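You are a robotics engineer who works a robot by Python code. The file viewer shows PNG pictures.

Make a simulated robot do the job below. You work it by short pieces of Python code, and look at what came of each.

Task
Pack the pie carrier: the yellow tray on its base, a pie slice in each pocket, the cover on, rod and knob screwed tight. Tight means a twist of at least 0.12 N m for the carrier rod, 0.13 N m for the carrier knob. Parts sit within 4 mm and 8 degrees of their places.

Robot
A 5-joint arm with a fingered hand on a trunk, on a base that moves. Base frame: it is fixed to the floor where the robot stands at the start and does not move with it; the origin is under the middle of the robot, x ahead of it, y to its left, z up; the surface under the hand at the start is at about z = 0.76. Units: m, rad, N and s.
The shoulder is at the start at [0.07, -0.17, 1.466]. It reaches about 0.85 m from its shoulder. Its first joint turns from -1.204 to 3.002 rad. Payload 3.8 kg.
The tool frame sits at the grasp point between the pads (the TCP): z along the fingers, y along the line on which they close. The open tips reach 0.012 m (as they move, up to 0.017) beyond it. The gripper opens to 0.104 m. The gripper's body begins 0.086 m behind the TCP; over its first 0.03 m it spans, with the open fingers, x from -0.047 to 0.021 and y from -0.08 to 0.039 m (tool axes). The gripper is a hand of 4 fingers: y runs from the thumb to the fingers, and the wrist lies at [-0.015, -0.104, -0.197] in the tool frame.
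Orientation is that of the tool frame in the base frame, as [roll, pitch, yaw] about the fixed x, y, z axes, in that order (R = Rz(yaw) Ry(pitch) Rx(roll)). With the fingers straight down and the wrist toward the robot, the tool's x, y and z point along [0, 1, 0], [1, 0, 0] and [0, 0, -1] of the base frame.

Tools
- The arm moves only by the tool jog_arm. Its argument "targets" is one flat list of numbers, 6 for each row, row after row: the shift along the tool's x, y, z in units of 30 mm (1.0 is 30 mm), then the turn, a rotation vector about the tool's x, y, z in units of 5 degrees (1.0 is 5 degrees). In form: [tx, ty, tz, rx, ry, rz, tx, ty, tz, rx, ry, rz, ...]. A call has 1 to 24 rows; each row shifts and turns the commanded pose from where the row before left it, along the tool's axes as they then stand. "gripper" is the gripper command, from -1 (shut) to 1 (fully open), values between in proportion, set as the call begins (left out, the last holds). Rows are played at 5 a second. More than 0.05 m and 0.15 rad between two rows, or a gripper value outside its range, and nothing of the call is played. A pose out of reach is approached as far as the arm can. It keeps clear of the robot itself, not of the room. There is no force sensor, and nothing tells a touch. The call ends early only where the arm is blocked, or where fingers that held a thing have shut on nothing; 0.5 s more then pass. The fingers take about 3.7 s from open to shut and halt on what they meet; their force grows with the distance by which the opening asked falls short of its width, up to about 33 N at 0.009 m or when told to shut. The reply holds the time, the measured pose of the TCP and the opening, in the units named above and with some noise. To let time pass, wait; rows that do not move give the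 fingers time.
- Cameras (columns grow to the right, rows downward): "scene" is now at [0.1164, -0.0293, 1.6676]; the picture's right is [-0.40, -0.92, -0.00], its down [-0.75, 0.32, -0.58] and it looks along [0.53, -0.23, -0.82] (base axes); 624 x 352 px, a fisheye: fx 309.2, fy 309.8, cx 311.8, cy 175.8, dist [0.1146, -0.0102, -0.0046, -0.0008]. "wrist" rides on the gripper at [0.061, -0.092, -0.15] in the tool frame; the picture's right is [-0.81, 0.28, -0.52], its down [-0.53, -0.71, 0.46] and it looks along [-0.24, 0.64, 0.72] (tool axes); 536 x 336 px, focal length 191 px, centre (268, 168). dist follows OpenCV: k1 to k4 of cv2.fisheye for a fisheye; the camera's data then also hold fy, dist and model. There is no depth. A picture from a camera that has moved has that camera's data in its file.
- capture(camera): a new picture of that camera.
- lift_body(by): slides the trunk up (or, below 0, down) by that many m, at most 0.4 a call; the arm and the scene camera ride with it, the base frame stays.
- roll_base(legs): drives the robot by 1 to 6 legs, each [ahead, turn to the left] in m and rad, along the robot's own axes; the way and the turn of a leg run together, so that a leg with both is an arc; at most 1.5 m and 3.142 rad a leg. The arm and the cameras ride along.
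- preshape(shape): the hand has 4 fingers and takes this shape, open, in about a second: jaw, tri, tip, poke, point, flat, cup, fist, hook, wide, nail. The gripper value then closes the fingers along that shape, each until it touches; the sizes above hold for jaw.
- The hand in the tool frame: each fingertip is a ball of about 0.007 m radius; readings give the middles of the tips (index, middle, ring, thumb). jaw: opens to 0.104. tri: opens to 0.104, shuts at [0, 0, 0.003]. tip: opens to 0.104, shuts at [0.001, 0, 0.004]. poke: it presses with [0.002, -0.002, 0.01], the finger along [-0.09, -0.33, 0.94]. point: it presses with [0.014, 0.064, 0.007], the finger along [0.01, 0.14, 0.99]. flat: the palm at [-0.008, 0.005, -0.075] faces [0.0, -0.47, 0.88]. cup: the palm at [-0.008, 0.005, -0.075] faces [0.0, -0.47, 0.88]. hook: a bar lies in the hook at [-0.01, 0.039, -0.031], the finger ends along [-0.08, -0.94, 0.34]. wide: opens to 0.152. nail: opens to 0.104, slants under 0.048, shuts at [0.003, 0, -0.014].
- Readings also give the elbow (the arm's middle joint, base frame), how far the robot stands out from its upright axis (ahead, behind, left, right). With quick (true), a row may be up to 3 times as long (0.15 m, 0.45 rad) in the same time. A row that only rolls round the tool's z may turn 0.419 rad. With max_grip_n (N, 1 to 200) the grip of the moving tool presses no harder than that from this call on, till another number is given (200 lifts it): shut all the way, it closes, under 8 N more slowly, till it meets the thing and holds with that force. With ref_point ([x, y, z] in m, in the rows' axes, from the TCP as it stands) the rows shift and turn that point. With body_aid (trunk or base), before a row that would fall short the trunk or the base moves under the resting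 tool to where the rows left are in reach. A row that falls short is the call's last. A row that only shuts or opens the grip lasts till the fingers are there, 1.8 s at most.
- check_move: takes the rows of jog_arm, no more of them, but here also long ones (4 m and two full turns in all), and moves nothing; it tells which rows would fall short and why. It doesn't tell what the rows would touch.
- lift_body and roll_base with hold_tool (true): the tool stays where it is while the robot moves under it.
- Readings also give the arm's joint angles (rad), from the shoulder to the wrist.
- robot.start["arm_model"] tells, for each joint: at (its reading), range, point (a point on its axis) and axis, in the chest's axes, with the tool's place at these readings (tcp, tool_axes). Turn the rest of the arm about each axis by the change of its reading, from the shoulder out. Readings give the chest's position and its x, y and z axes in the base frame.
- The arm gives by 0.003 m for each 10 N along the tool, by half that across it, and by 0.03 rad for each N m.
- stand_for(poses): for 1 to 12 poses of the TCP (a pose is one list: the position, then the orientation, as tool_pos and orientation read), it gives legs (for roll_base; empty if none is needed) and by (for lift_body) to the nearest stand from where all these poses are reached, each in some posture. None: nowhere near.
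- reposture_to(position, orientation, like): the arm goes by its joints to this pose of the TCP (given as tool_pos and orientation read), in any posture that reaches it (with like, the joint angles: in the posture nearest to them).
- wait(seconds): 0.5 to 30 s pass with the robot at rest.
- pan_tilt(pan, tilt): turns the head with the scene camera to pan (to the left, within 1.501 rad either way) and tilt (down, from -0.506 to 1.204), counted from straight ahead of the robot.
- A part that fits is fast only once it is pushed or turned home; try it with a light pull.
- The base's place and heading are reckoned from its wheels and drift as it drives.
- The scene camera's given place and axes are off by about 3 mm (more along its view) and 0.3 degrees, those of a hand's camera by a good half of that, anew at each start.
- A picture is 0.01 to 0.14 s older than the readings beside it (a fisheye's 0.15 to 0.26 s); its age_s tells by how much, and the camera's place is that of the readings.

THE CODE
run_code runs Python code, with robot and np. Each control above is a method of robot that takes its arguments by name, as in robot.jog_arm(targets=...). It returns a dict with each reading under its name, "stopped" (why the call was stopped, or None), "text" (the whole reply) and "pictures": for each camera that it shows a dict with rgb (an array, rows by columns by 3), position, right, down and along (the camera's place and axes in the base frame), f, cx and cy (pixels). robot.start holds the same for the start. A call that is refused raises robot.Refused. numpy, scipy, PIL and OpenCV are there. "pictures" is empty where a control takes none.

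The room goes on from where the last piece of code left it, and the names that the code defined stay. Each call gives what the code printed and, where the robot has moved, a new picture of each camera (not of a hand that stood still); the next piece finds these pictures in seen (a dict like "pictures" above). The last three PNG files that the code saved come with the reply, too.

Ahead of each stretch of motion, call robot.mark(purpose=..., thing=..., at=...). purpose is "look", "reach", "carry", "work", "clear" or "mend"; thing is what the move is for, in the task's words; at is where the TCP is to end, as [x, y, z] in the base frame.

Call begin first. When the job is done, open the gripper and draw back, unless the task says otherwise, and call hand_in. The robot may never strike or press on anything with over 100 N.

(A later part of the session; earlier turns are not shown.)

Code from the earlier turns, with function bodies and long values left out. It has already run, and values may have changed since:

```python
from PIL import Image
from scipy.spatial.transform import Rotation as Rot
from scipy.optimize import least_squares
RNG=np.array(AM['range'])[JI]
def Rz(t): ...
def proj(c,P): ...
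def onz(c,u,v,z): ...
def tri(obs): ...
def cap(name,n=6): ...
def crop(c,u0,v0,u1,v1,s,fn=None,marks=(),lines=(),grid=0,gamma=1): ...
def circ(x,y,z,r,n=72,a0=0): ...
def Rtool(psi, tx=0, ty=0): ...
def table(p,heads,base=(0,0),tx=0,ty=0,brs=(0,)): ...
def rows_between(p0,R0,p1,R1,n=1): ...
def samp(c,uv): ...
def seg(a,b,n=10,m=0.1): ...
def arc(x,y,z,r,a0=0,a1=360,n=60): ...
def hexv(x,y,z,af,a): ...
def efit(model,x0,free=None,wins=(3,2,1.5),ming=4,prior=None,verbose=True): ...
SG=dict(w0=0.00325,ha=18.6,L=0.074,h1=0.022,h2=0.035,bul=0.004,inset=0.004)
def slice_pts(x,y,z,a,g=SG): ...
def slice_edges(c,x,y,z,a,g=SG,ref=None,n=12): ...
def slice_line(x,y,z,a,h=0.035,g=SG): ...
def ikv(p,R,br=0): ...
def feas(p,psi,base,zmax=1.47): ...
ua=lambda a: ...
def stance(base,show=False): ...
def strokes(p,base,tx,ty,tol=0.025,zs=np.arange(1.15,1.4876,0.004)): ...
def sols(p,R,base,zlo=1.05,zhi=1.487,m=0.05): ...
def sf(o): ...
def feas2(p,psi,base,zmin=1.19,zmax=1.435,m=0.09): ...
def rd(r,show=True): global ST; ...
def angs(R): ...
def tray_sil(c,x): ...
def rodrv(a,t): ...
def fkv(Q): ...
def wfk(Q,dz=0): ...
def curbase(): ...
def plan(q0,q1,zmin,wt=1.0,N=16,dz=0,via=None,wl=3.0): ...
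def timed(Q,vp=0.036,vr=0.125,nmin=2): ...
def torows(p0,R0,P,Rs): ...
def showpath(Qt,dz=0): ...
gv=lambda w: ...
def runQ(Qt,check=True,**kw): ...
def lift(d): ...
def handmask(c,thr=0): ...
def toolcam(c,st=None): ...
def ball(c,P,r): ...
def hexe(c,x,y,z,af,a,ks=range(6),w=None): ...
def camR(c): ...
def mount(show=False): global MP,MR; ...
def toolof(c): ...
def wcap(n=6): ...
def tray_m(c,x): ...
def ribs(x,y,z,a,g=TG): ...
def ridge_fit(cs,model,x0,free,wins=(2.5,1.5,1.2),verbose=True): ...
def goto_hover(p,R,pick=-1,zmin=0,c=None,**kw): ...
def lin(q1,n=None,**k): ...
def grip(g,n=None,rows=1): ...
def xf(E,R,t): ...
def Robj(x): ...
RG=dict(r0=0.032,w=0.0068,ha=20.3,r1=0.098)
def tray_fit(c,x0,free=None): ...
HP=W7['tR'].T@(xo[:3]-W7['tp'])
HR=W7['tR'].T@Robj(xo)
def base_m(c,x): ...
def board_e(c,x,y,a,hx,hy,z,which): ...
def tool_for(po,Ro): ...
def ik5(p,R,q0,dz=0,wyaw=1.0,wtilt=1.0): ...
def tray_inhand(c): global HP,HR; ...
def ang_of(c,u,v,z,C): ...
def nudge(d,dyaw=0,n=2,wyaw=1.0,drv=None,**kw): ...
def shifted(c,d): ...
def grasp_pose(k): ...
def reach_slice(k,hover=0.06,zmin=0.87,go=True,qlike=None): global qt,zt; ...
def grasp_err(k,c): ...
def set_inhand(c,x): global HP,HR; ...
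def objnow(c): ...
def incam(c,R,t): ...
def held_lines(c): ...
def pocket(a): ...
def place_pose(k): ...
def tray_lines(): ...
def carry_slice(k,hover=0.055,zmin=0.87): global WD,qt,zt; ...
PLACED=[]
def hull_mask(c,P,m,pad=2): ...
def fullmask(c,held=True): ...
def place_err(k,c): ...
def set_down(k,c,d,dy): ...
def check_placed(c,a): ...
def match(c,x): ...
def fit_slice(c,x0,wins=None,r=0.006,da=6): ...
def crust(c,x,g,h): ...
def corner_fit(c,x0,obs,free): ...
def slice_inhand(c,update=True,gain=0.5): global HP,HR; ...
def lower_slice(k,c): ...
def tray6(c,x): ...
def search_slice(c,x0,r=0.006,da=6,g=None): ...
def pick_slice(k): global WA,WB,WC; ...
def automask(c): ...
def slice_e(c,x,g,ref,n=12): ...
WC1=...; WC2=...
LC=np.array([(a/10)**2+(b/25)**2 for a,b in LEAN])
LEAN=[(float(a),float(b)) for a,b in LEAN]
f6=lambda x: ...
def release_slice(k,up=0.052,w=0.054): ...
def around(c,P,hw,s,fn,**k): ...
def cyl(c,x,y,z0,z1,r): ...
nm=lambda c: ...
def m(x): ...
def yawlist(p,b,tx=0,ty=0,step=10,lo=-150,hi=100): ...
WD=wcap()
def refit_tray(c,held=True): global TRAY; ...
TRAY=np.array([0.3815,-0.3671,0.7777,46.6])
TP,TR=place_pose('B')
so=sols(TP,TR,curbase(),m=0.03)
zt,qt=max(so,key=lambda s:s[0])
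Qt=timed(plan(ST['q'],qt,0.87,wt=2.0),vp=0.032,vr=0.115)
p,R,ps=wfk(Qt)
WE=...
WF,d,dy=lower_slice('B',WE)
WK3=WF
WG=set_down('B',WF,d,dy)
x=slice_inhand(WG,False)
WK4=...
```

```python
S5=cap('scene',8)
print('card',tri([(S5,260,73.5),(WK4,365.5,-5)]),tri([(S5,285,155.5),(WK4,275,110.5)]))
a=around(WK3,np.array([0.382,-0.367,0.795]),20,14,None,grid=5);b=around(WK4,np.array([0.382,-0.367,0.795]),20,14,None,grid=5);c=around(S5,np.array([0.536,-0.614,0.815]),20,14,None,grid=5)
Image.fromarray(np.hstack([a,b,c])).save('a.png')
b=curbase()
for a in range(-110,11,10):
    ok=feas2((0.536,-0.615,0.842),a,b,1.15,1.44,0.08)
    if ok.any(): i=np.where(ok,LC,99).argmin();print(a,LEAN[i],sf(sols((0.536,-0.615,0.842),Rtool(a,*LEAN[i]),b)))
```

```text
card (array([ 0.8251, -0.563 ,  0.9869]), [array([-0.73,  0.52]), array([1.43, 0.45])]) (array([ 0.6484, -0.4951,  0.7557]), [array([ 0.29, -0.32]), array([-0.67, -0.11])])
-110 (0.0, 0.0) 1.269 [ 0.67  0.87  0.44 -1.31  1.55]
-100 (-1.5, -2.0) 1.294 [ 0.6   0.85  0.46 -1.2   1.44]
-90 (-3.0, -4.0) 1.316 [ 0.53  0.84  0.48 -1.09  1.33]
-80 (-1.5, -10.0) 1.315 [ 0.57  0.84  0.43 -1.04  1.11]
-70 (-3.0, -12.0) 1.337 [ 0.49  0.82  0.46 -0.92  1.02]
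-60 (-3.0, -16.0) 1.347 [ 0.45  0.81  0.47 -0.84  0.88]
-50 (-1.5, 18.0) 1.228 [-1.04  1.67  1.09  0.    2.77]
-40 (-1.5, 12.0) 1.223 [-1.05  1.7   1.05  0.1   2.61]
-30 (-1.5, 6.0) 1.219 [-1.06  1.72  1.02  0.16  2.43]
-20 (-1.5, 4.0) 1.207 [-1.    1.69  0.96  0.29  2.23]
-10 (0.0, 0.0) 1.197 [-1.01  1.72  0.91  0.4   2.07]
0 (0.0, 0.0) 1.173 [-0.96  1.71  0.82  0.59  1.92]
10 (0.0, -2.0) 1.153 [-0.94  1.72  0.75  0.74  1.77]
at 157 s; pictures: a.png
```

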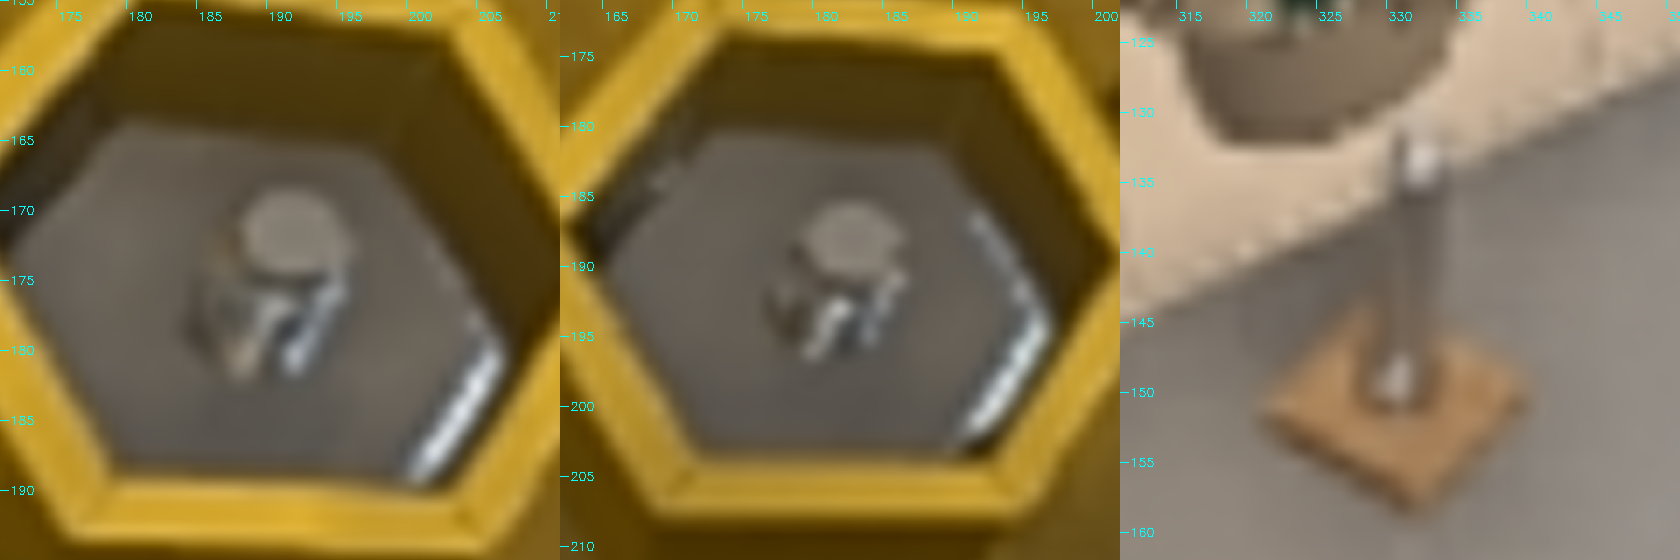

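```python
print(onz(WK3,191.7,171.5,0.800),onz(WK4,182.8,188.3,0.800),onz(S5,330.7,149.5,0.775))
ROD=np.array([0.536,-0.616]);TP=np.r_[ROD,0.842];TR=Rtool(-10,0,0)
zt,qt=max(sols(TP,TR,curbase()),key=lambda s:s[0])
Qt=timed(plan(ST['q'],qt,0.9,wt=0.5));p,R,ps=wfk(Qt);print(np.round(p,3))
robot.mark(purpose='reach',thing='carrier rod',at=[float(v) for v in TP])
if runQ(Qt,gripper=gv(0.04)):
    lift(zt+0.062-ST['cp'][2]);WA=wcap(10)
    rod_lines=lambda c,x,y,z:cyl(c,x,y,z,z+0.014,0.01)+cyl(c,x,y,z+0.014,z+0.083,0.0072)+cyl(c,x,y,z+0.083,z+0.097,0.004)
    P=np.r_[ROD,0.83];Image.fromarray(np.hstack([around(WA,P,42,8,None,grid=5,gamma=0.7),around(WA,P,42,8,None,gamma=0.7,lines=rod_lines(WA,*ROD,0.774))])).save('a.png')
```

```text
[ 0.3829 -0.3659  0.8   ] [ 0.383  -0.3667  0.8   ] [ 0.5354 -0.6136  0.775 ]
[[ 0.377 -0.443  0.861]
 [ 0.397 -0.453  0.879]
 [ 0.421 -0.465  0.901]
 [ 0.443 -0.48   0.923]
 [ 0.463 -0.499  0.945]
 [ 0.481 -0.521  0.965]
 [ 0.496 -0.544  0.986]
 [ 0.51  -0.568  1.009]
 [ 0.522 -0.59   1.032]
 [ 0.532 -0.608  1.052]
 [ 0.536 -0.616  1.062]]
t 159.2 stop None | p [ 0.5367 -0.616   1.063 ] psi,tx,ty [-9.96  0.38  0.11] w 0.0407 | q [-1.012  1.723  0.904  0.414  2.079] | chest [-0.0005  0.0002  1.4152] base [-0.0003, -0.0026, 0.257] | fk-p mm [ 0.   2.1 -0.6]
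{"joints allow a turn about the tool's z of": [0.0, 0.0]}
q err [-0.0034  0.0062 -0.0054  0.0095  0.0055]
t 161.6 stop None | p [ 0.5364 -0.615   0.9064] psi,tx,ty [-9.79  0.09 -0.11] w 0.0407 | q [-1.011  1.721  0.908  0.408  2.075] | chest [-0.0005 -0.001   1.2605] base [-0.0003, -0.0026, 0.257] | fk-p mm [ 0.  -0.1  0.6]
tool (cam) [ 0.5367 -0.6153  0.9065] [-9.77  0.05 -0.03]
at 162 s; pictures: scene, wrist, a.png
```

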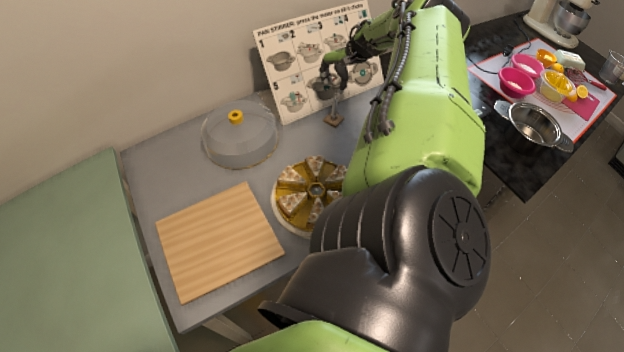

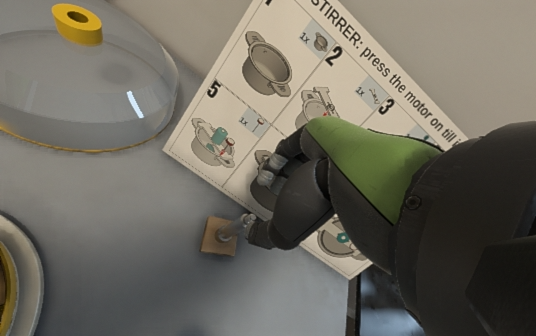

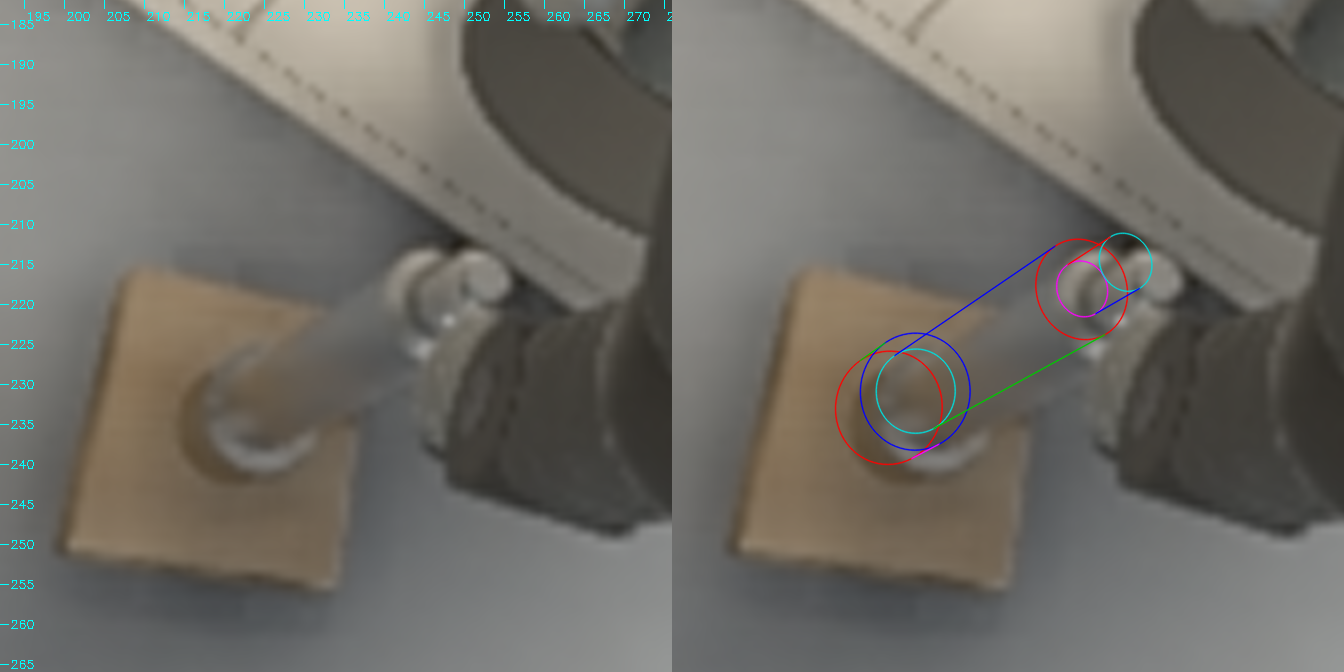

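```python
WR1=WA
# x,y,x2,y2,zfoot0,zfoot1,zshoulder,ztip
OB=[(WR1,0,4,(221.3,235.2)),(WR1,0,5,(224.3,233.2)),(WR1,0,6,(246.5,219.7)),(WR1,0,7,(252.7,216.8)),
    (WC1,2,4,(283.7,110.6)),(WC1,2,5,(286.7,105.8)),(WC1,2,6,(305.7,77.3)),(WC1,2,7,(310,70.5)),
    (WC2,2,4,(291.5,97.3)),(WC2,2,6,(316.3,57.7)),(WC2,2,7,(321.5,50.3)),(S5,0,4,(330.6,149.6))]
o=least_squares(lambda x:np.concatenate([proj(c,np.array([x[i],x[i+1],x[j]]))-uv for c,i,j,uv in OB]+[(x[:2]-x[2:4])*250]),[0.536,-0.618,0.538,-0.615,0.774,0.788,0.857,0.871],x_scale='jac')
print(o.x,np.round(o.fun,1));xr=o.x
for z in(0.771,0.774,0.777): print(onz(WR1,221.3,235.2,z))
print('block',onz(WR1,199.2,251.6,0.7595),onz(WR1,200.5,250.4,0.774),onz(WR1,200.5,250.4,0.770))
```

```text
[ 0.5343 -0.6197  0.5392 -0.6208  0.7735  0.7876  0.8595  0.8735] [-0.2 -0.4  0.2 -0.4  0.2  0.2 -0.3 -0.2 -0.3  0.3 -0.1  0.2 -0.1 -0.2 -0.1 -0.  -0.2 -0.2  0.5  0.5  0.4  0.1  1.4 -0.6 -1.2  0.3]
[ 0.5344 -0.6209  0.771 ]
[ 0.5336 -0.62    0.774 ]
[ 0.5328 -0.6192  0.777 ]
block [ 0.5079 -0.5997  0.7595] [ 0.5072 -0.5979  0.774 ] [ 0.5079 -0.5987  0.77  ]
at 162 s; pictures: none, as the robot has not moved
```

```python
ROD=np.array([0.534,-0.6198]);RZ=0.7728
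rod_lines=lambda c,x,y,z:cyl(c,x,y,z,z+0.0143,0.01)+cyl(c,x,y,z+0.0143,z+0.0865,0.0072)+cyl(c,x,y,z+0.0865,z+0.1005,0.004)
TP=np.r_[ROD,RZ+0.068]
nudge(np.r_[TP[:2]-WR1['tp'][:2],0],0,wyaw=0.3)
lift(TP[2]-WR1['tp'][2]);WR2=wcap(10);P=np.r_[ROD,0.83]
Image.fromarray(np.hstack([around(WR2,P,42,8,None,grid=5,gamma=0.7),around(WR2,P,42,8,None,gamma=0.7,lines=rod_lines(WR2,*ROD,RZ))])).save('a.png')
```

```text
t 162.2 stop None | p [ 0.5328 -0.6189  0.9054] psi,tx,ty [-10.3    0.15  -0.11] w 0.0407 | q [-1.012  1.716  0.899  0.412  2.077] | chest [-0.0003 -0.0014  1.2605] base [-0.0003, -0.0026, 0.257] | fk-p mm [ 1.3 -0.4  1.3]
{"joints allow a turn about the tool's z of": [0.0, 0.0]}
q err [0.0004 0.0006 0.0007 0.0006 0.0005]
t 163.6 stop None | p [ 0.5347 -0.6187  0.8411] psi,tx,ty [-10.19   0.03  -0.11] w 0.0407 | q [-1.012  1.716  0.899  0.412  2.077] | chest [ 0.0012 -0.      1.1944] base [-0.0003, -0.0026, 0.257] | fk-p mm [ 1.   0.6 -0.1]
tool (cam) [ 0.5341 -0.6188  0.841 ] [-10.37   0.05  -0.08]
at 164 s; pictures: scene, wrist, a.png
```

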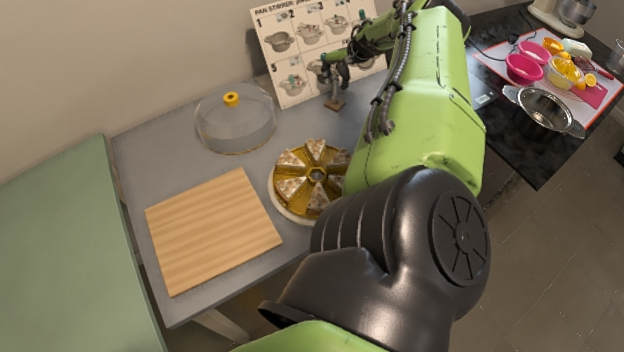

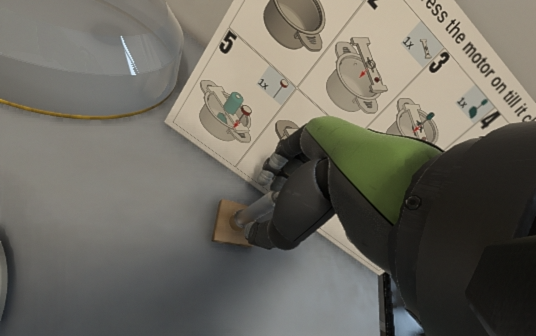

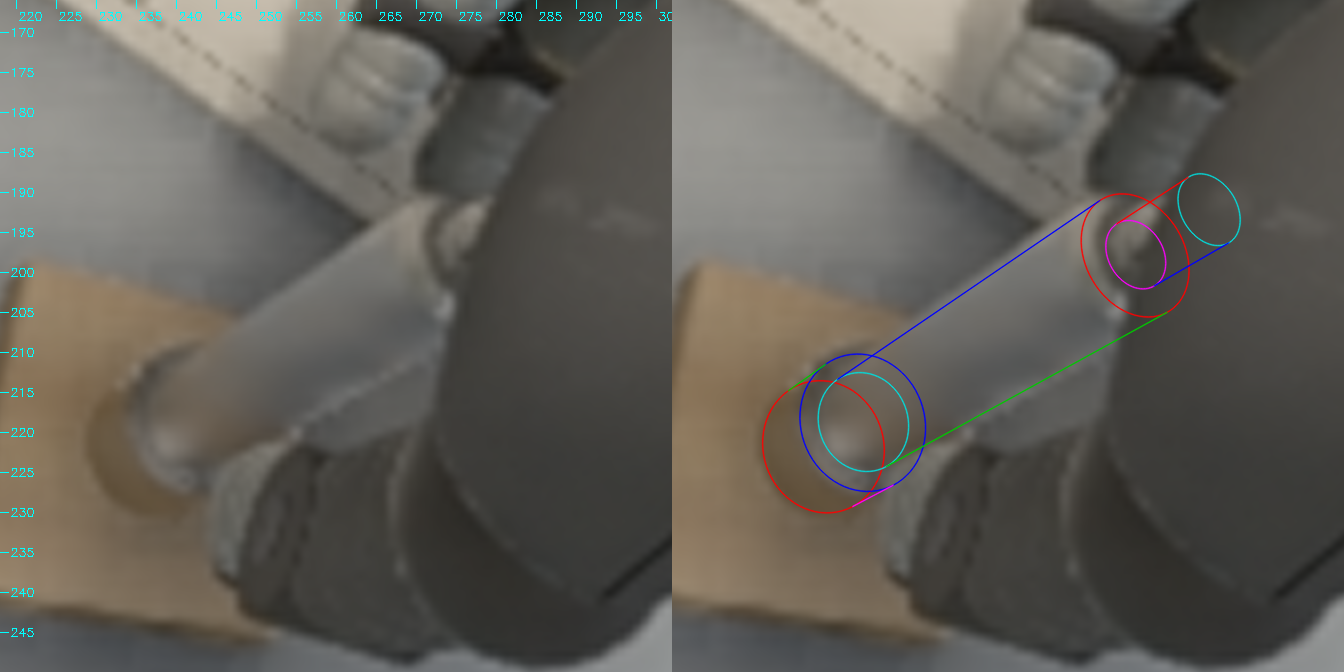

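```python
grip(-1,18);WR3=wcap(10)
Image.fromarray(np.hstack([around(WR3,P,42,8,None,grid=5,gamma=0.7),around(WR3,P,42,8,None,gamma=0.7,lines=rod_lines(WR3,*ROD,RZ))])).save('a.png')
```

```text
t 165.7 stop None | p [ 0.5339 -0.6184  0.8399] psi,tx,ty [-10.3    0.03  -0.11] w 0.0061 | q [-1.012  1.714  0.901  0.41   2.077] | chest [ 0.0015 -0.0004  1.1943] base [-0.0003, -0.0026, 0.257] | fk-p mm [ 1.2  0.2 -0.4]
{"joints allow a turn about the tool's z of": [0.0, 0.0]}
tips [[0.0082, 0.0059, 0.0034], [-0.0091, 0.0096, 0.0045], [-0.0246, -0.0072, -0.0615], [0.0013, -0.0144, 0.003]]
tool (cam) [ 0.5338 -0.619   0.8405] [-10.22   0.06  -0.05]
at 166 s; pictures: scene, wrist, a.png
```

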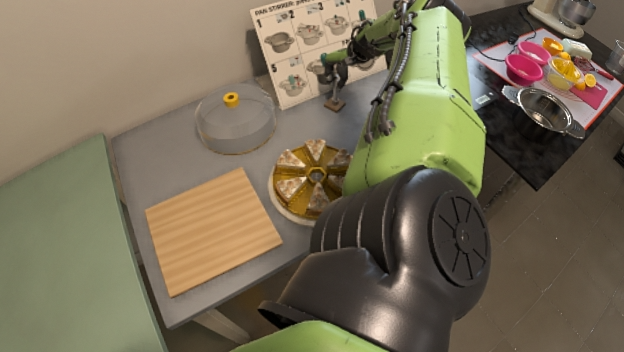

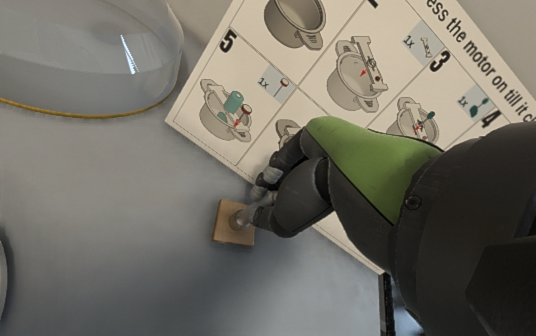

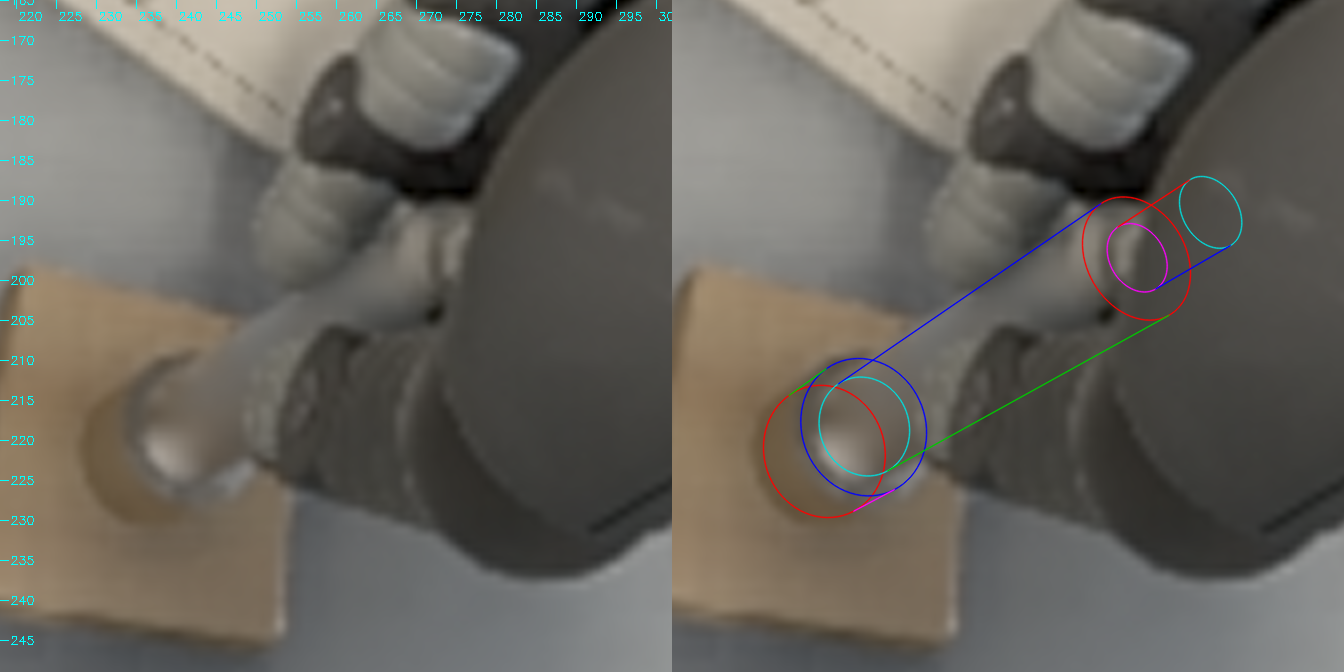

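```python
robot.mark(purpose='carry',thing='carrier rod',at=[0.383,-0.366,0.858])
lift(0.035);WR4=wcap(10);print(ST['fingertips']);S6=cap('scene',10)
P=WR4['tp']-[0,0,0.011];z=WR4['tp'][2]-0.0677
Image.fromarray(np.hstack([around(WR4,P,42,8,None,grid=5,gamma=0.7),around(WR4,P,42,8,None,gamma=0.7,lines=rod_lines(WR4,*ROD,z))])).save('a.png')
around(S6,P-[0,0,0.02],32,12,'b.png',lines=rod_lines(S6,*ROD,z)[2:4])
```

```text
t 166.8 stop None | p [ 0.5332 -0.6191  0.8737] psi,tx,ty [-10.19   0.03  -0.  ] w 0.0052 | q [-1.012  1.714  0.897  0.414  2.075] | chest [ 0.0005 -0.0008  1.2291] base [-0.0003, -0.0026, 0.257] | fk-p mm [ 0.6 -0.3  0.9]
tool (cam) [ 0.5338 -0.6197  0.8732] [-10.15   0.08   0.01]
[[0.0101, 0.0059, 0.003], [-0.0082, 0.01, 0.0049], [-0.0257, -0.0039, -0.0662], [0.0009, -0.0131, 0.0033]]
at 167 s; pictures: scene, wrist, a.png, b.png
```

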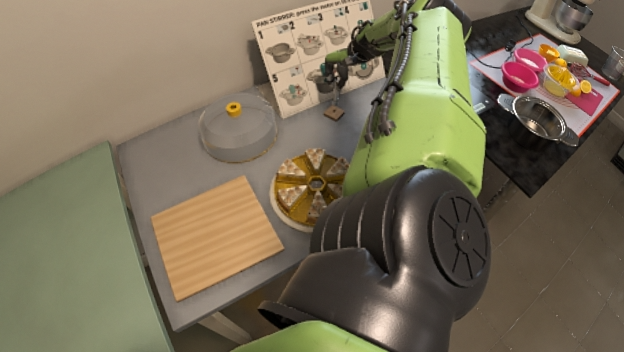

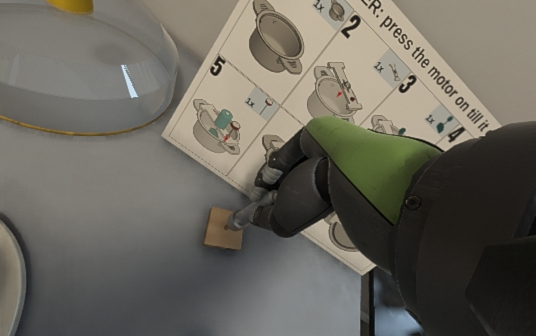

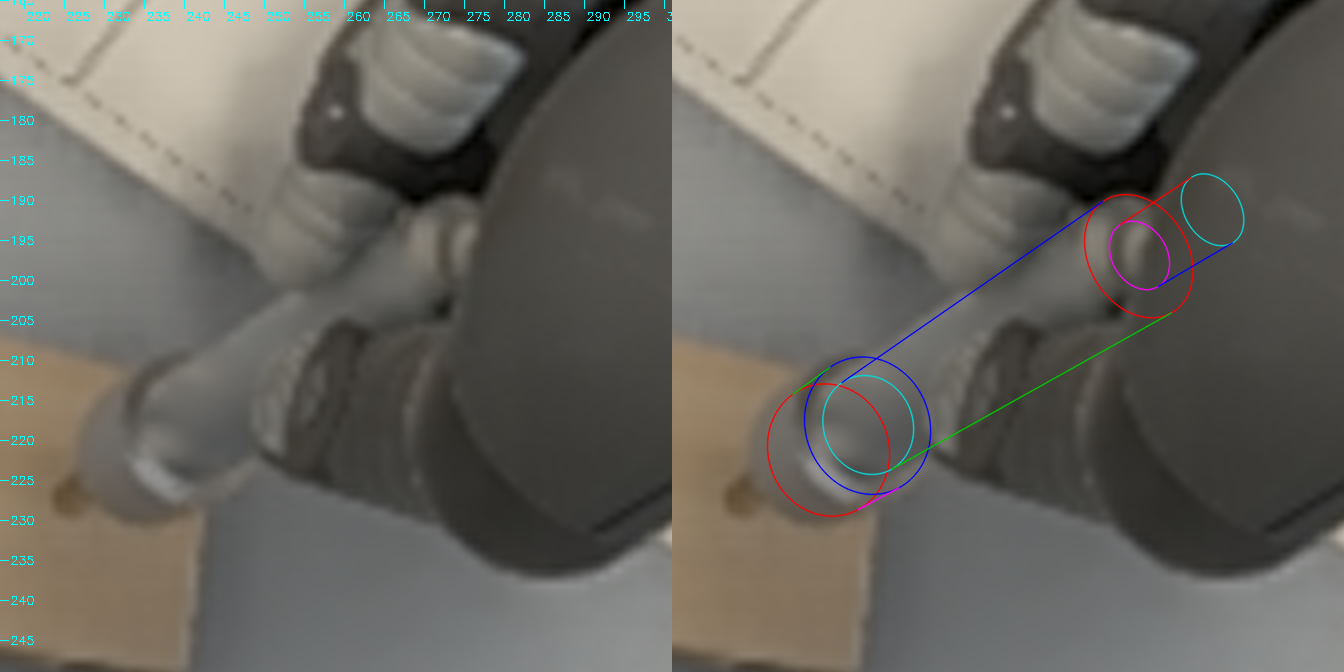

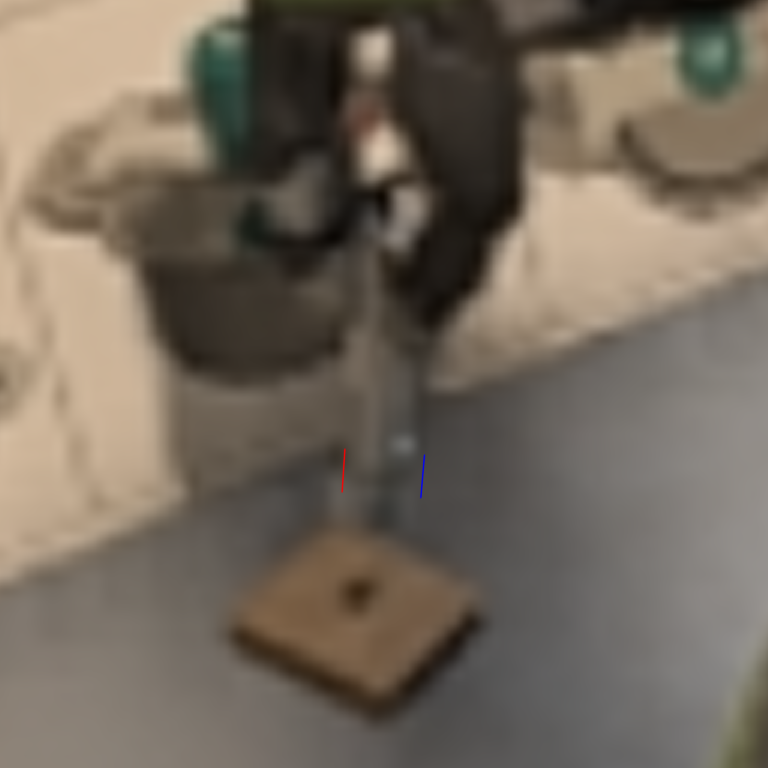

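```python
def tcam(c): return incam(c,c['tR'],c['tp'])
def rod_inhand(c,foot,sh):
    global HP,HR,GP
    T=tcam(c);f=onz(T,*foot,0.0677);s=onz(T,*sh,0.0677-0.0865);z=(s-f)/np.linalg.norm(s-f)
    x=np.array([0,1.,0]);x=x-z*(x@z);x/=np.linalg.norm(x);HP=f;HR=np.stack([x,np.cross(z,x),z],1);GP=f+z*0.064
    print('foot',np.round(f*1e3,1),'shoulder',np.round(s*1e3,1),'tilt',np.round(np.degrees(z[:2]),1))
rod_inhand(WR4,(234.8,222.2),(274.6,197.3))
def stroke_q(P,psis,dz,q0,HRo,GPo,wyaw=3):
    """arm postures that keep the tool point GPo at P while the held part turns about the upright"""
    Q=[];E=[];q=q0
    for a in psis:
        R=Rz(np.radians(a))@HRo.T
        def res(q):
            pp,RR,_=wfk(q,dz);rv=Rot.from_matrix(RR[0]@R.T).as_rotvec();return np.r_[(pp[0]+RR[0]@GPo-P)*150,rv*[1,1,wyaw]]
        o=least_squares(res,np.clip(q,RNG[:,0]+.031,RNG[:,1]-.031),bounds=(RNG[:,0]+.03,RNG[:,1]-.03));q=o.x;Q.append(q);E.append([np.degrees(np.hypot(*o.fun[3:5])),np.linalg.norm(o.fun[:3])/150*1e3])
    return np.array(Q),np.array(E)
STUD=np.array([0.383,-0.3663]);ZB=0.788
psis=np.arange(30,-101,-10.);print(psis);qs=np.array([-0.88,1.15,1.7,-0.1,1.1])
for Z in np.arange(1.35,1.405,0.005):
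    Q,E=stroke_q(np.r_[STUD,ZB+0.004+0.064],psis,Z-ST['cp'][2],qs,HR,GP);print('%.3f'%Z,np.round(E[:,0],1))
```

```text
foot [ 1.5 -2.1 67.7] shoulder [  0.6  -0.7 -18.8] tilt [-0.6  0.9]
[  30.   20.   10.    0.  -10.  -20.  -30.  -40.  -50.  -60.  -70.  -80.  -90. -100.]
1.350 [ 7.3 11.1  8.5  6.3  4.   1.8  0.1  0.9  1.4  1.5  1.5  1.6  2.   2.8]
1.355 [4.2 6.9 6.5 5.  3.3 1.5 0.2 0.7 1.  1.1 1.1 1.2 1.7 2.5]
1.360 [1.6 4.3 4.7 3.9 2.7 1.3 0.3 0.4 0.6 0.7 0.7 0.8 1.3 2.2]
1.365 [0.7 2.2 3.2 3.  2.1 1.2 0.4 0.1 0.3 0.3 0.3 0.4 0.9 1.8]
1.370 [2.6 0.5 2.  2.1 1.7 1.  0.5 0.2 0.1 0.1 0.1 0.  0.6 1.5]
1.375 [4.4 1.  0.8 1.4 1.3 0.9 0.6 0.4 0.5 0.5 0.5 0.3 0.2 1.1]
1.380 [5.9 2.3 0.2 0.7 0.9 0.9 0.7 0.7 0.8 0.9 0.9 0.7 0.2 0.8]
1.385 [7.3 3.5 1.1 0.1 0.6 0.8 0.9 1.  1.2 1.3 1.3 1.1 0.5 0.4]
1.390 [8.6 4.6 1.9 0.4 0.4 0.8 1.  1.2 1.5 1.7 1.7 1.5 0.9 0.1]
1.395 [9.8 5.6 2.7 0.9 0.1 0.7 1.2 1.5 1.8 2.  2.1 1.8 1.3 0.2]
1.400 [11.   6.5  3.4  1.4  0.1  0.7  1.3  1.8  2.1  2.4  2.4  2.2  1.6  0.6]
at 167 s; pictures: none, as the robot has not moved
```

```python
lift(1.425-ST['cp'][2])
Q,E=stroke_q(np.r_[STUD,ZB+0.004+0.064],[12],1.380-ST['cp'][2],qs,HR,GP);qt=Q[0];print(qt,E)
Qt=timed(plan(ST['q'],qt,0.925,wt=2.0),vp=0.03,vr=0.11);p,R,ps=wfk(Qt);print(np.round(p,3))
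assert p[:,2].min()>0.9
if runQ(Qt):
    WR5=wcap(12);print(ST['fingertips']);refit_tray(WR5,False)
    def held_rod(c):
        R=c['tR']@HR;t=c['tp']+c['tR']@HP;co=incam(c,R,t);return [L@R.T+t for L in rod_lines(co,0,0,0)]
    Image.fromarray(np.hstack([crop(WR5,200,182,285,262,9,grid=5,gamma=0.7),crop(WR5,200,182,285,262,9,gamma=0.7,lines=held_rod(WR5)+[circ(*STUD,0.8,0.0033),hexv(TRAY[0],TRAY[1],TRAY[2]+0.023,0.0338,TRAY[3])])])).save('a.png')
```

```text
t 169.6 stop None | p [ 0.5357 -0.6202  1.0695] psi,tx,ty [-10.3    0.15   0.  ] w 0.0044 | q [-1.012  1.714  0.899  0.412  2.075] | chest [-0.0004 -0.0004  1.4241] base [-0.0003, -0.0026, 0.257] | fk-p mm [-2.7  1.6 -0.3]
[-0.8803  1.1468  1.749  -0.2223  1.175 ] [[0.6455 0.0024]]
[[ 0.532 -0.61   1.062]
 [ 0.528 -0.592  1.049]
 [ 0.523 -0.569  1.033]
 [ 0.517 -0.545  1.018]
 [ 0.51  -0.522  1.005]
 [ 0.501 -0.498  0.993]
 [ 0.491 -0.474  0.981]
 [ 0.48  -0.45   0.97 ]
 [ 0.466 -0.428  0.959]
 [ 0.45  -0.407  0.948]
 [ 0.432 -0.39   0.936]
 [ 0.411 -0.377  0.922]
 [ 0.393 -0.37   0.91 ]
 [ 0.384 -0.367  0.904]]
t 173.0 stop None | p [ 0.3872 -0.3678  0.907 ] psi,tx,ty [12.13 -1.92 -0.86] w 0.0059 | q [-0.874  1.143  1.744 -0.216  1.169] | chest [ 0.0007 -0.0005  1.4259] base [-0.0003, -0.0026, 0.257] | fk-p mm [ 0.2  0.6 -1. ]
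{"joints allow a turn about the tool's z of": [0.0, 0.0]}
q err [ 0.0063 -0.0038 -0.005   0.0063 -0.006 ]
tool (cam) [ 0.3872 -0.3672  0.9057] [12.19 -1.94 -0.79]
[[0.0091, 0.0037, 0.0031], [-0.0086, 0.0115, 0.0032], [-0.0257, -0.0039, -0.0662], [0.0007, -0.0112, 0.0022]]
fit [ 0.3817 -0.3669  0.7766 45.6082  0.      0.    ] n 115 med|r| 0.13
ridge [ 0.3817 -0.3669  0.7766 45.6082  0.      0.    ] 0 med nan
at 173 s; pictures: scene, wrist, a.png
```

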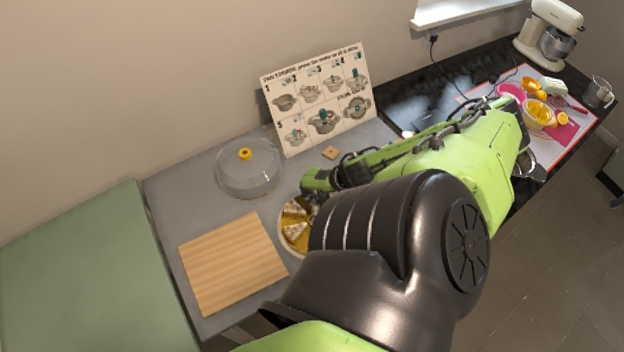

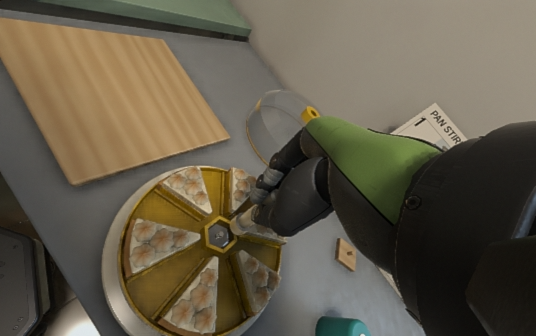

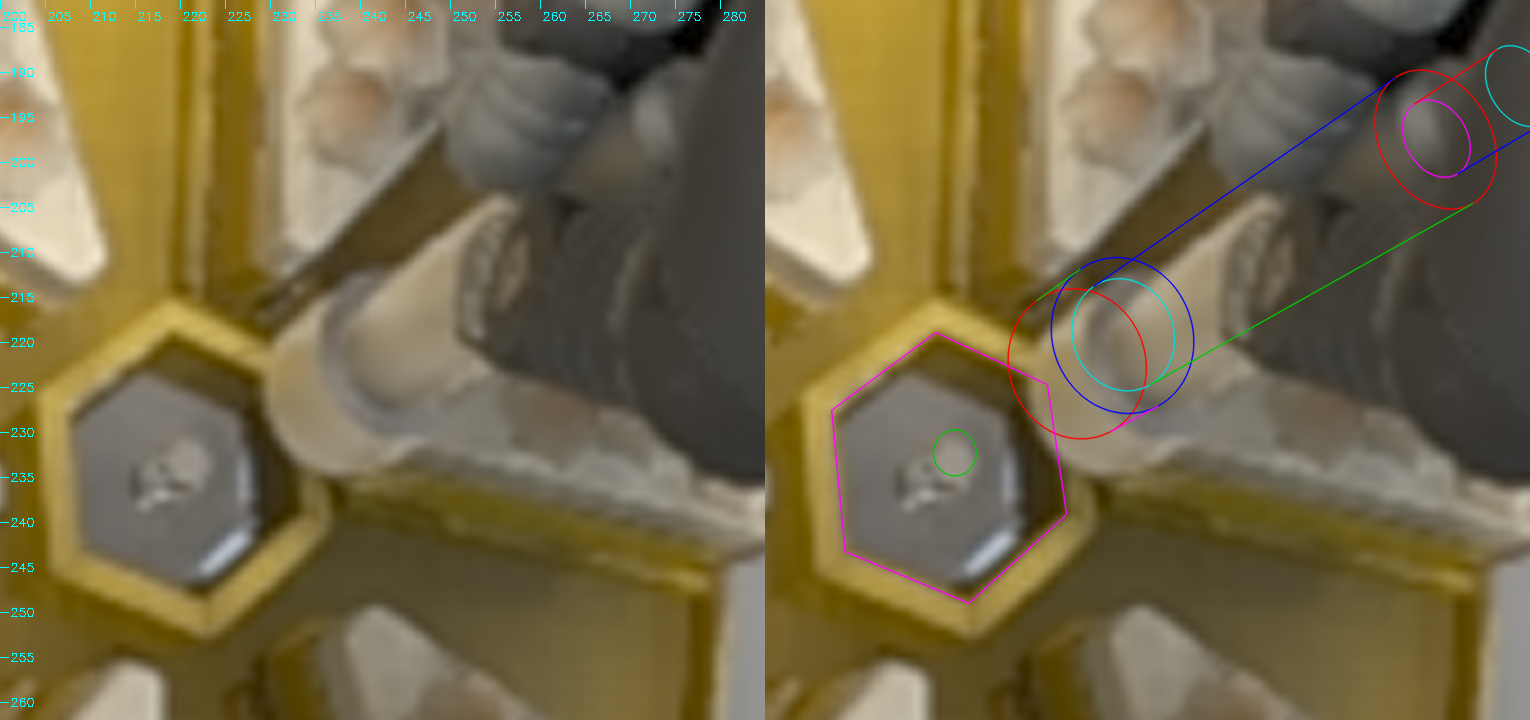

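```python
def rod_edges(T,x):
    # x: foot x,y ; slope x,y (per m upward) in the tool frame
    f=np.array([x[0],x[1],0.0677]);z=np.array([x[2],x[3],-1.]);z/=np.linalg.norm(z);xa=np.array([0,1.,0]);xa=xa-z*(xa@z);xa/=np.linalg.norm(xa);R=np.stack([xa,np.cross(z,xa),z],1)
    cl=R.T@(T['position']-f);a=np.degrees(np.arctan2(cl[1],cl[0]));E=[(T,arc(0,0,0,0.0103,a-85,a+85,24)),(T,arc(0,0,0.0143,0.0103,a-60,a+60,10))]
    for s in(1,-1):
        u=ua(a+s*86)*0.0072;E.append((T,seg([*u,0.024],[*u,0.05 if s==SIDE else 0.034],8 if s==SIDE else 4,0)))
    return xf(E,R,f),f,R
SIDE=-1
def rod_fit(c,foot,gp,fn='a.png',extra=()):
    global HP,HR,GP
    T=tcam(nm(c));f=onz(T,*foot,0.0677) if foot is not None else HP;x0=np.r_[f[:2],(np.array(gp)-f[:2])/0.064]
    x=efit(lambda x:rod_edges(T,x)[0],x0,wins=(2,1.5,1),prior=lambda y:(y[:2]+0.064*y[2:]-gp)*500)
    _,HP,HR=rod_edges(T,x);GP=HP+HR[:,2]*0.064;print('foot',np.round(HP*1e3,1),'grip',np.round(GP*1e3,1),'tilt',np.round(np.degrees(x[2:]),1),'world',np.round(objnow(c),4))
    Image.fromarray(np.hstack([crop(c,205,182,285,252,9,grid=5,gamma=0.7),crop(c,205,182,285,252,9,gamma=0.7,lines=held_rod(c)+list(extra))])).save(fn)
print([proj(tcam(WR5),e[1][0][[0,-1]]) for e in rod_edges(tcam(WR5),[0,0,0,0])[0][2:]])
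print('stud',onz(WR5,220.8,233.2,0.800))
rod_fit(WR5,(237.7,225.7),(-0.002,0))
```

```text
[array([[247.9464, 221.7607],
       [252.0349, 219.4732]]), array([[241.4927, 210.5771],
       [252.014 , 203.2728]])]
stud [ 0.3818 -0.3668  0.8   ]
fit [-0.0031 -0.0049 -0.0072  0.1484] n 45 med|r| 0.13
foot [-3.1 -4.9 67.7] grip [-3.6  4.5  4.4] tilt [-0.4  8.5] world [ 0.3855 -0.3717  0.8379 12.1387 -1.737   6.2758]
at 173 s; pictures: a.png
```

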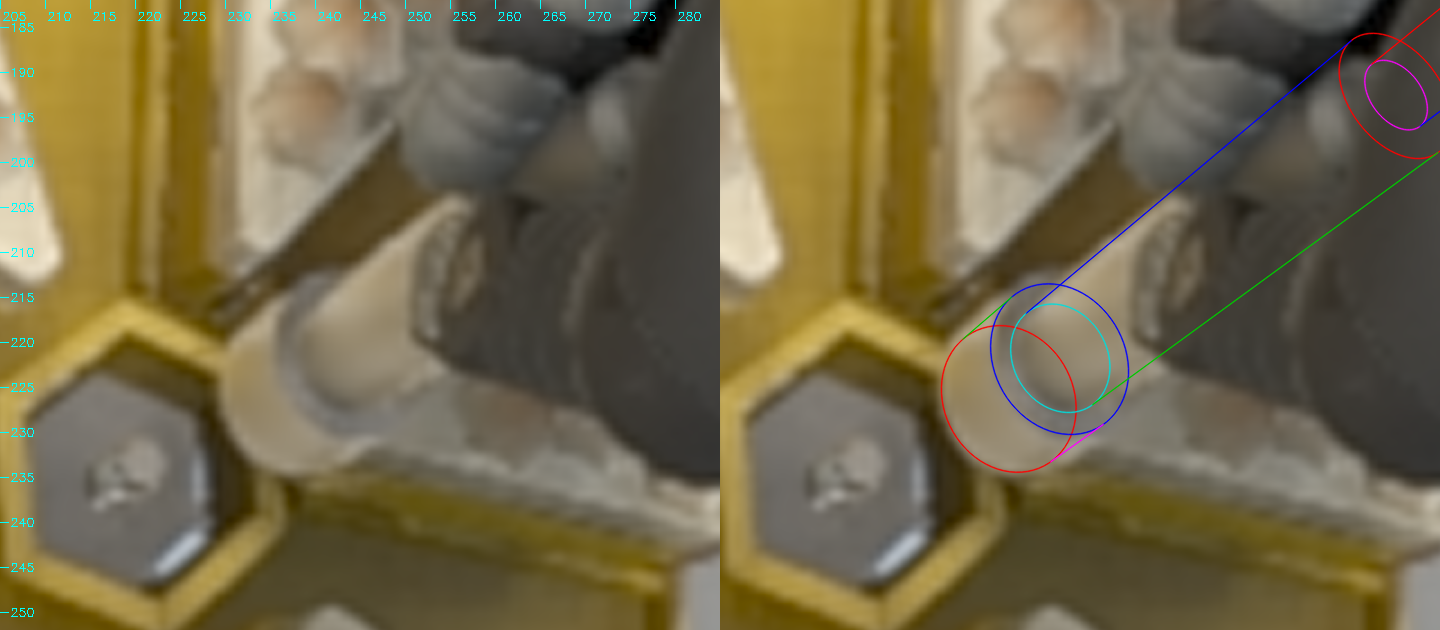

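```python
rod_inhand(WR5,tuple(proj(tcam(WR5),HP)),(277,197));print(objnow(WR5))
STUD=np.array([0.3818,-0.3668])
off=WR5['tp']-wfk(ST['q'])[0][0];print('off',off)
for Z in np.arange(1.34,1.39,0.005):
    Q,E=stroke_q(np.r_[STUD,ZB+0.004+0.064]-off,psis,Z-ST['cp'][2],qs,HR,GP);print('%.3f'%Z,np.round(E[:,0],1))
```

```text
foot [-3.1 -4.9 67.7] shoulder [ -1.6   0.9 -18.8] tilt [1.  3.9]
[ 0.3855 -0.3717  0.8379 12.072  -2.1756  1.5045]
off [-0.0001  0.     -0.0003]
1.340 [13.5 19.  24.1 28.8 33.2 37.5 41.8 46.1 50.2 54.1 57.3 64.3 72.1 80.1]
1.345 [11.2 16.5 21.3 25.7 29.9 34.2 38.6 42.9 47.1 51.2 53.9 61.1 69.3 77.8]
1.350 [ 8.7 13.7 17.6 21.1 25.1 29.5 34.  38.5 42.9 47.1 48.7 56.6 65.9 75.2]
1.355 [ 6.1 10.4 10.1  8.5  6.6  4.9  3.4  2.5  2.1  2.   1.9  1.8  1.4  0.6]
1.360 [3.6 7.5 8.3 7.4 6.  4.6 3.5 2.8 2.4 2.4 2.4 2.2 1.8 1. ]
1.365 [1.3 5.2 6.6 6.4 5.5 4.4 3.6 3.  2.8 2.8 2.8 2.6 2.2 1.3]
1.370 [0.7 3.3 5.2 5.5 5.  4.3 3.6 3.3 3.1 3.2 3.2 3.  2.5 1.7]
1.375 [2.6 1.6 3.9 4.6 4.5 4.1 3.7 3.5 3.5 3.5 3.6 3.4 2.9 2. ]
1.380 [4.2 0.2 2.8 3.9 4.1 4.  3.8 3.8 3.8 3.9 3.9 3.8 3.3 2.4]
1.385 [5.8 1.2 1.7 3.2 3.8 3.9 3.9 4.  4.2 4.3 4.3 4.1 3.6 2.7]
at 173 s; pictures: none, as the robot has not moved
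```

```python
Q,E=stroke_q(np.r_[STUD,ZB+0.004]-off,[20],1.380-ST['cp'][2],qs,HR,HP);print(E)
if runQ(lin(Q[0],2),max_grip_n=12):
    lift(0.8045-objnow(WR5)[2]);WR6=wcap(12);print(ST['fingertips'])
    refit_tray(WR6,False)
    crop(WR6,205,182,285,252,14,'a.png',grid=5,gamma=0.7,lines=[held_rod(WR6)[0],hexv(TRAY[0],TRAY[1],TRAY[2]+0.023,0.0338,TRAY[3])])
```

```text
[[0.1339 0.0005]]
t 174.2 stop None | p [ 0.3825 -0.3661  0.9037] psi,tx,ty [19.66 -3.41  1.09] w 0.0064 | q [-0.899  1.164  1.684 -0.037  1.108] | chest [-0.0002 -0.0001  1.4252] base [-0.0003, -0.0026, 0.257] | fk-p mm [-2.3  0.3  1.7]
{"joints allow a turn about the tool's z of": [0.0, 0.0]}
q err [-0.0038  0.0043  0.0024 -0.0083  0.0088]
t 175.3 stop None | p [ 0.3797 -0.3646  0.8718] psi,tx,ty [19.6  -3.59  0.98] w 0.0074 | q [-0.897  1.159  1.684 -0.037  1.103] | chest [0.0006 0.0002 1.3928] base [-0.0003, -0.0026, 0.257] | fk-p mm [ 1.2 -0.5  0.9]
tool (cam) [ 0.3808 -0.3644  0.8717] [19.66 -3.58  0.96]
[[0.0081, 0.0016, 0.0014], [-0.0115, 0.0113, 0.004], [-0.0257, -0.0039, -0.0662], [-0.0002, -0.0122, 0.0014]]
fit [ 0.3821 -0.3666  0.7763 45.6082  0.      0.    ] n 113 med|r| 0.16
ridge [ 0.3821 -0.3666  0.7763 45.6082  0.      0.    ] 0 med nan
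at 175 s; pictures: scene, wrist, a.png
```

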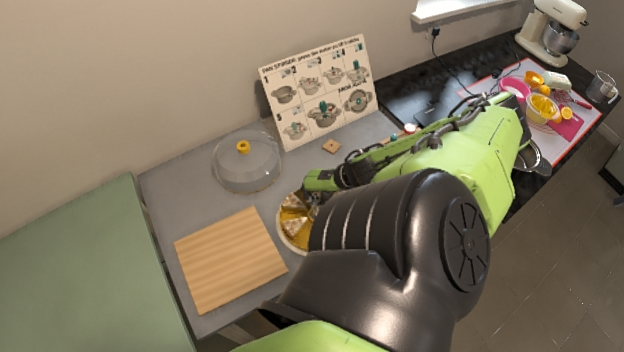

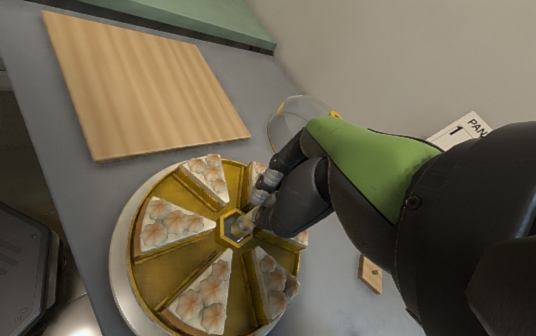

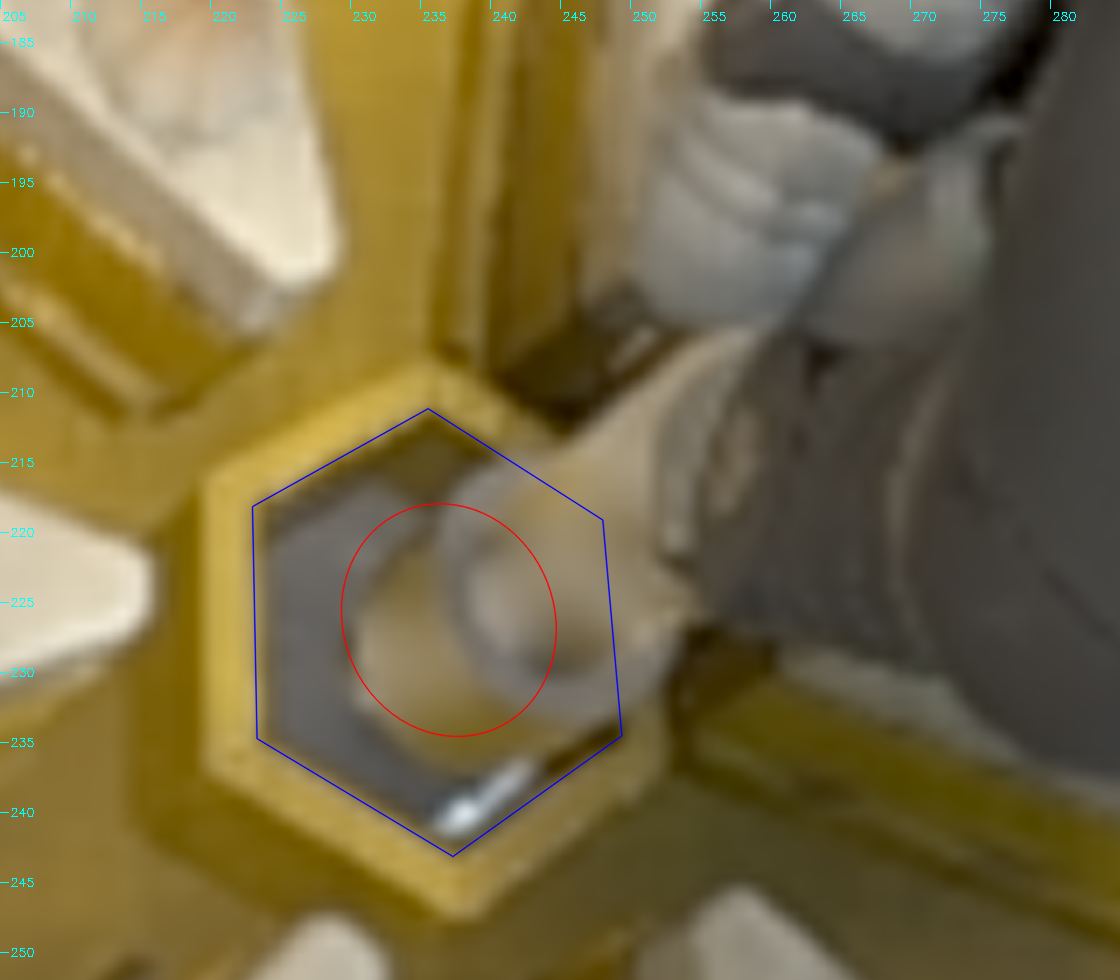

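```python
T=tcam(nm(WR6));f=onz(T,238,228.7,0.0677);gp=np.array([-0.0045,-0.0008])
x=efit(lambda x:rod_edges(T,np.r_[x,(gp-x)/0.064])[0][:1],f[:2],wins=(1.5,1))
_,HP,HR=rod_edges(T,np.r_[x,(gp-x)/0.064]);GP=HP+HR[:,2]*0.064;o=objnow(WR6);print(HP,o)
STUD=TRAY[:2]+[0.0001,0.0001];print(STUD-o[:2])
crop(WR6,205,182,285,252,12,'a.png',gamma=0.7,lines=held_rod(WR6))
```

```text
fit [-0.0058 -0.0068] n 22 med|r| 0.17
[-0.0058 -0.0068  0.0677] [ 0.3799 -0.3696  0.8036 19.6437 -0.7941  1.6343]
[0.0023 0.0032]
at 175 s; pictures: a.png
```

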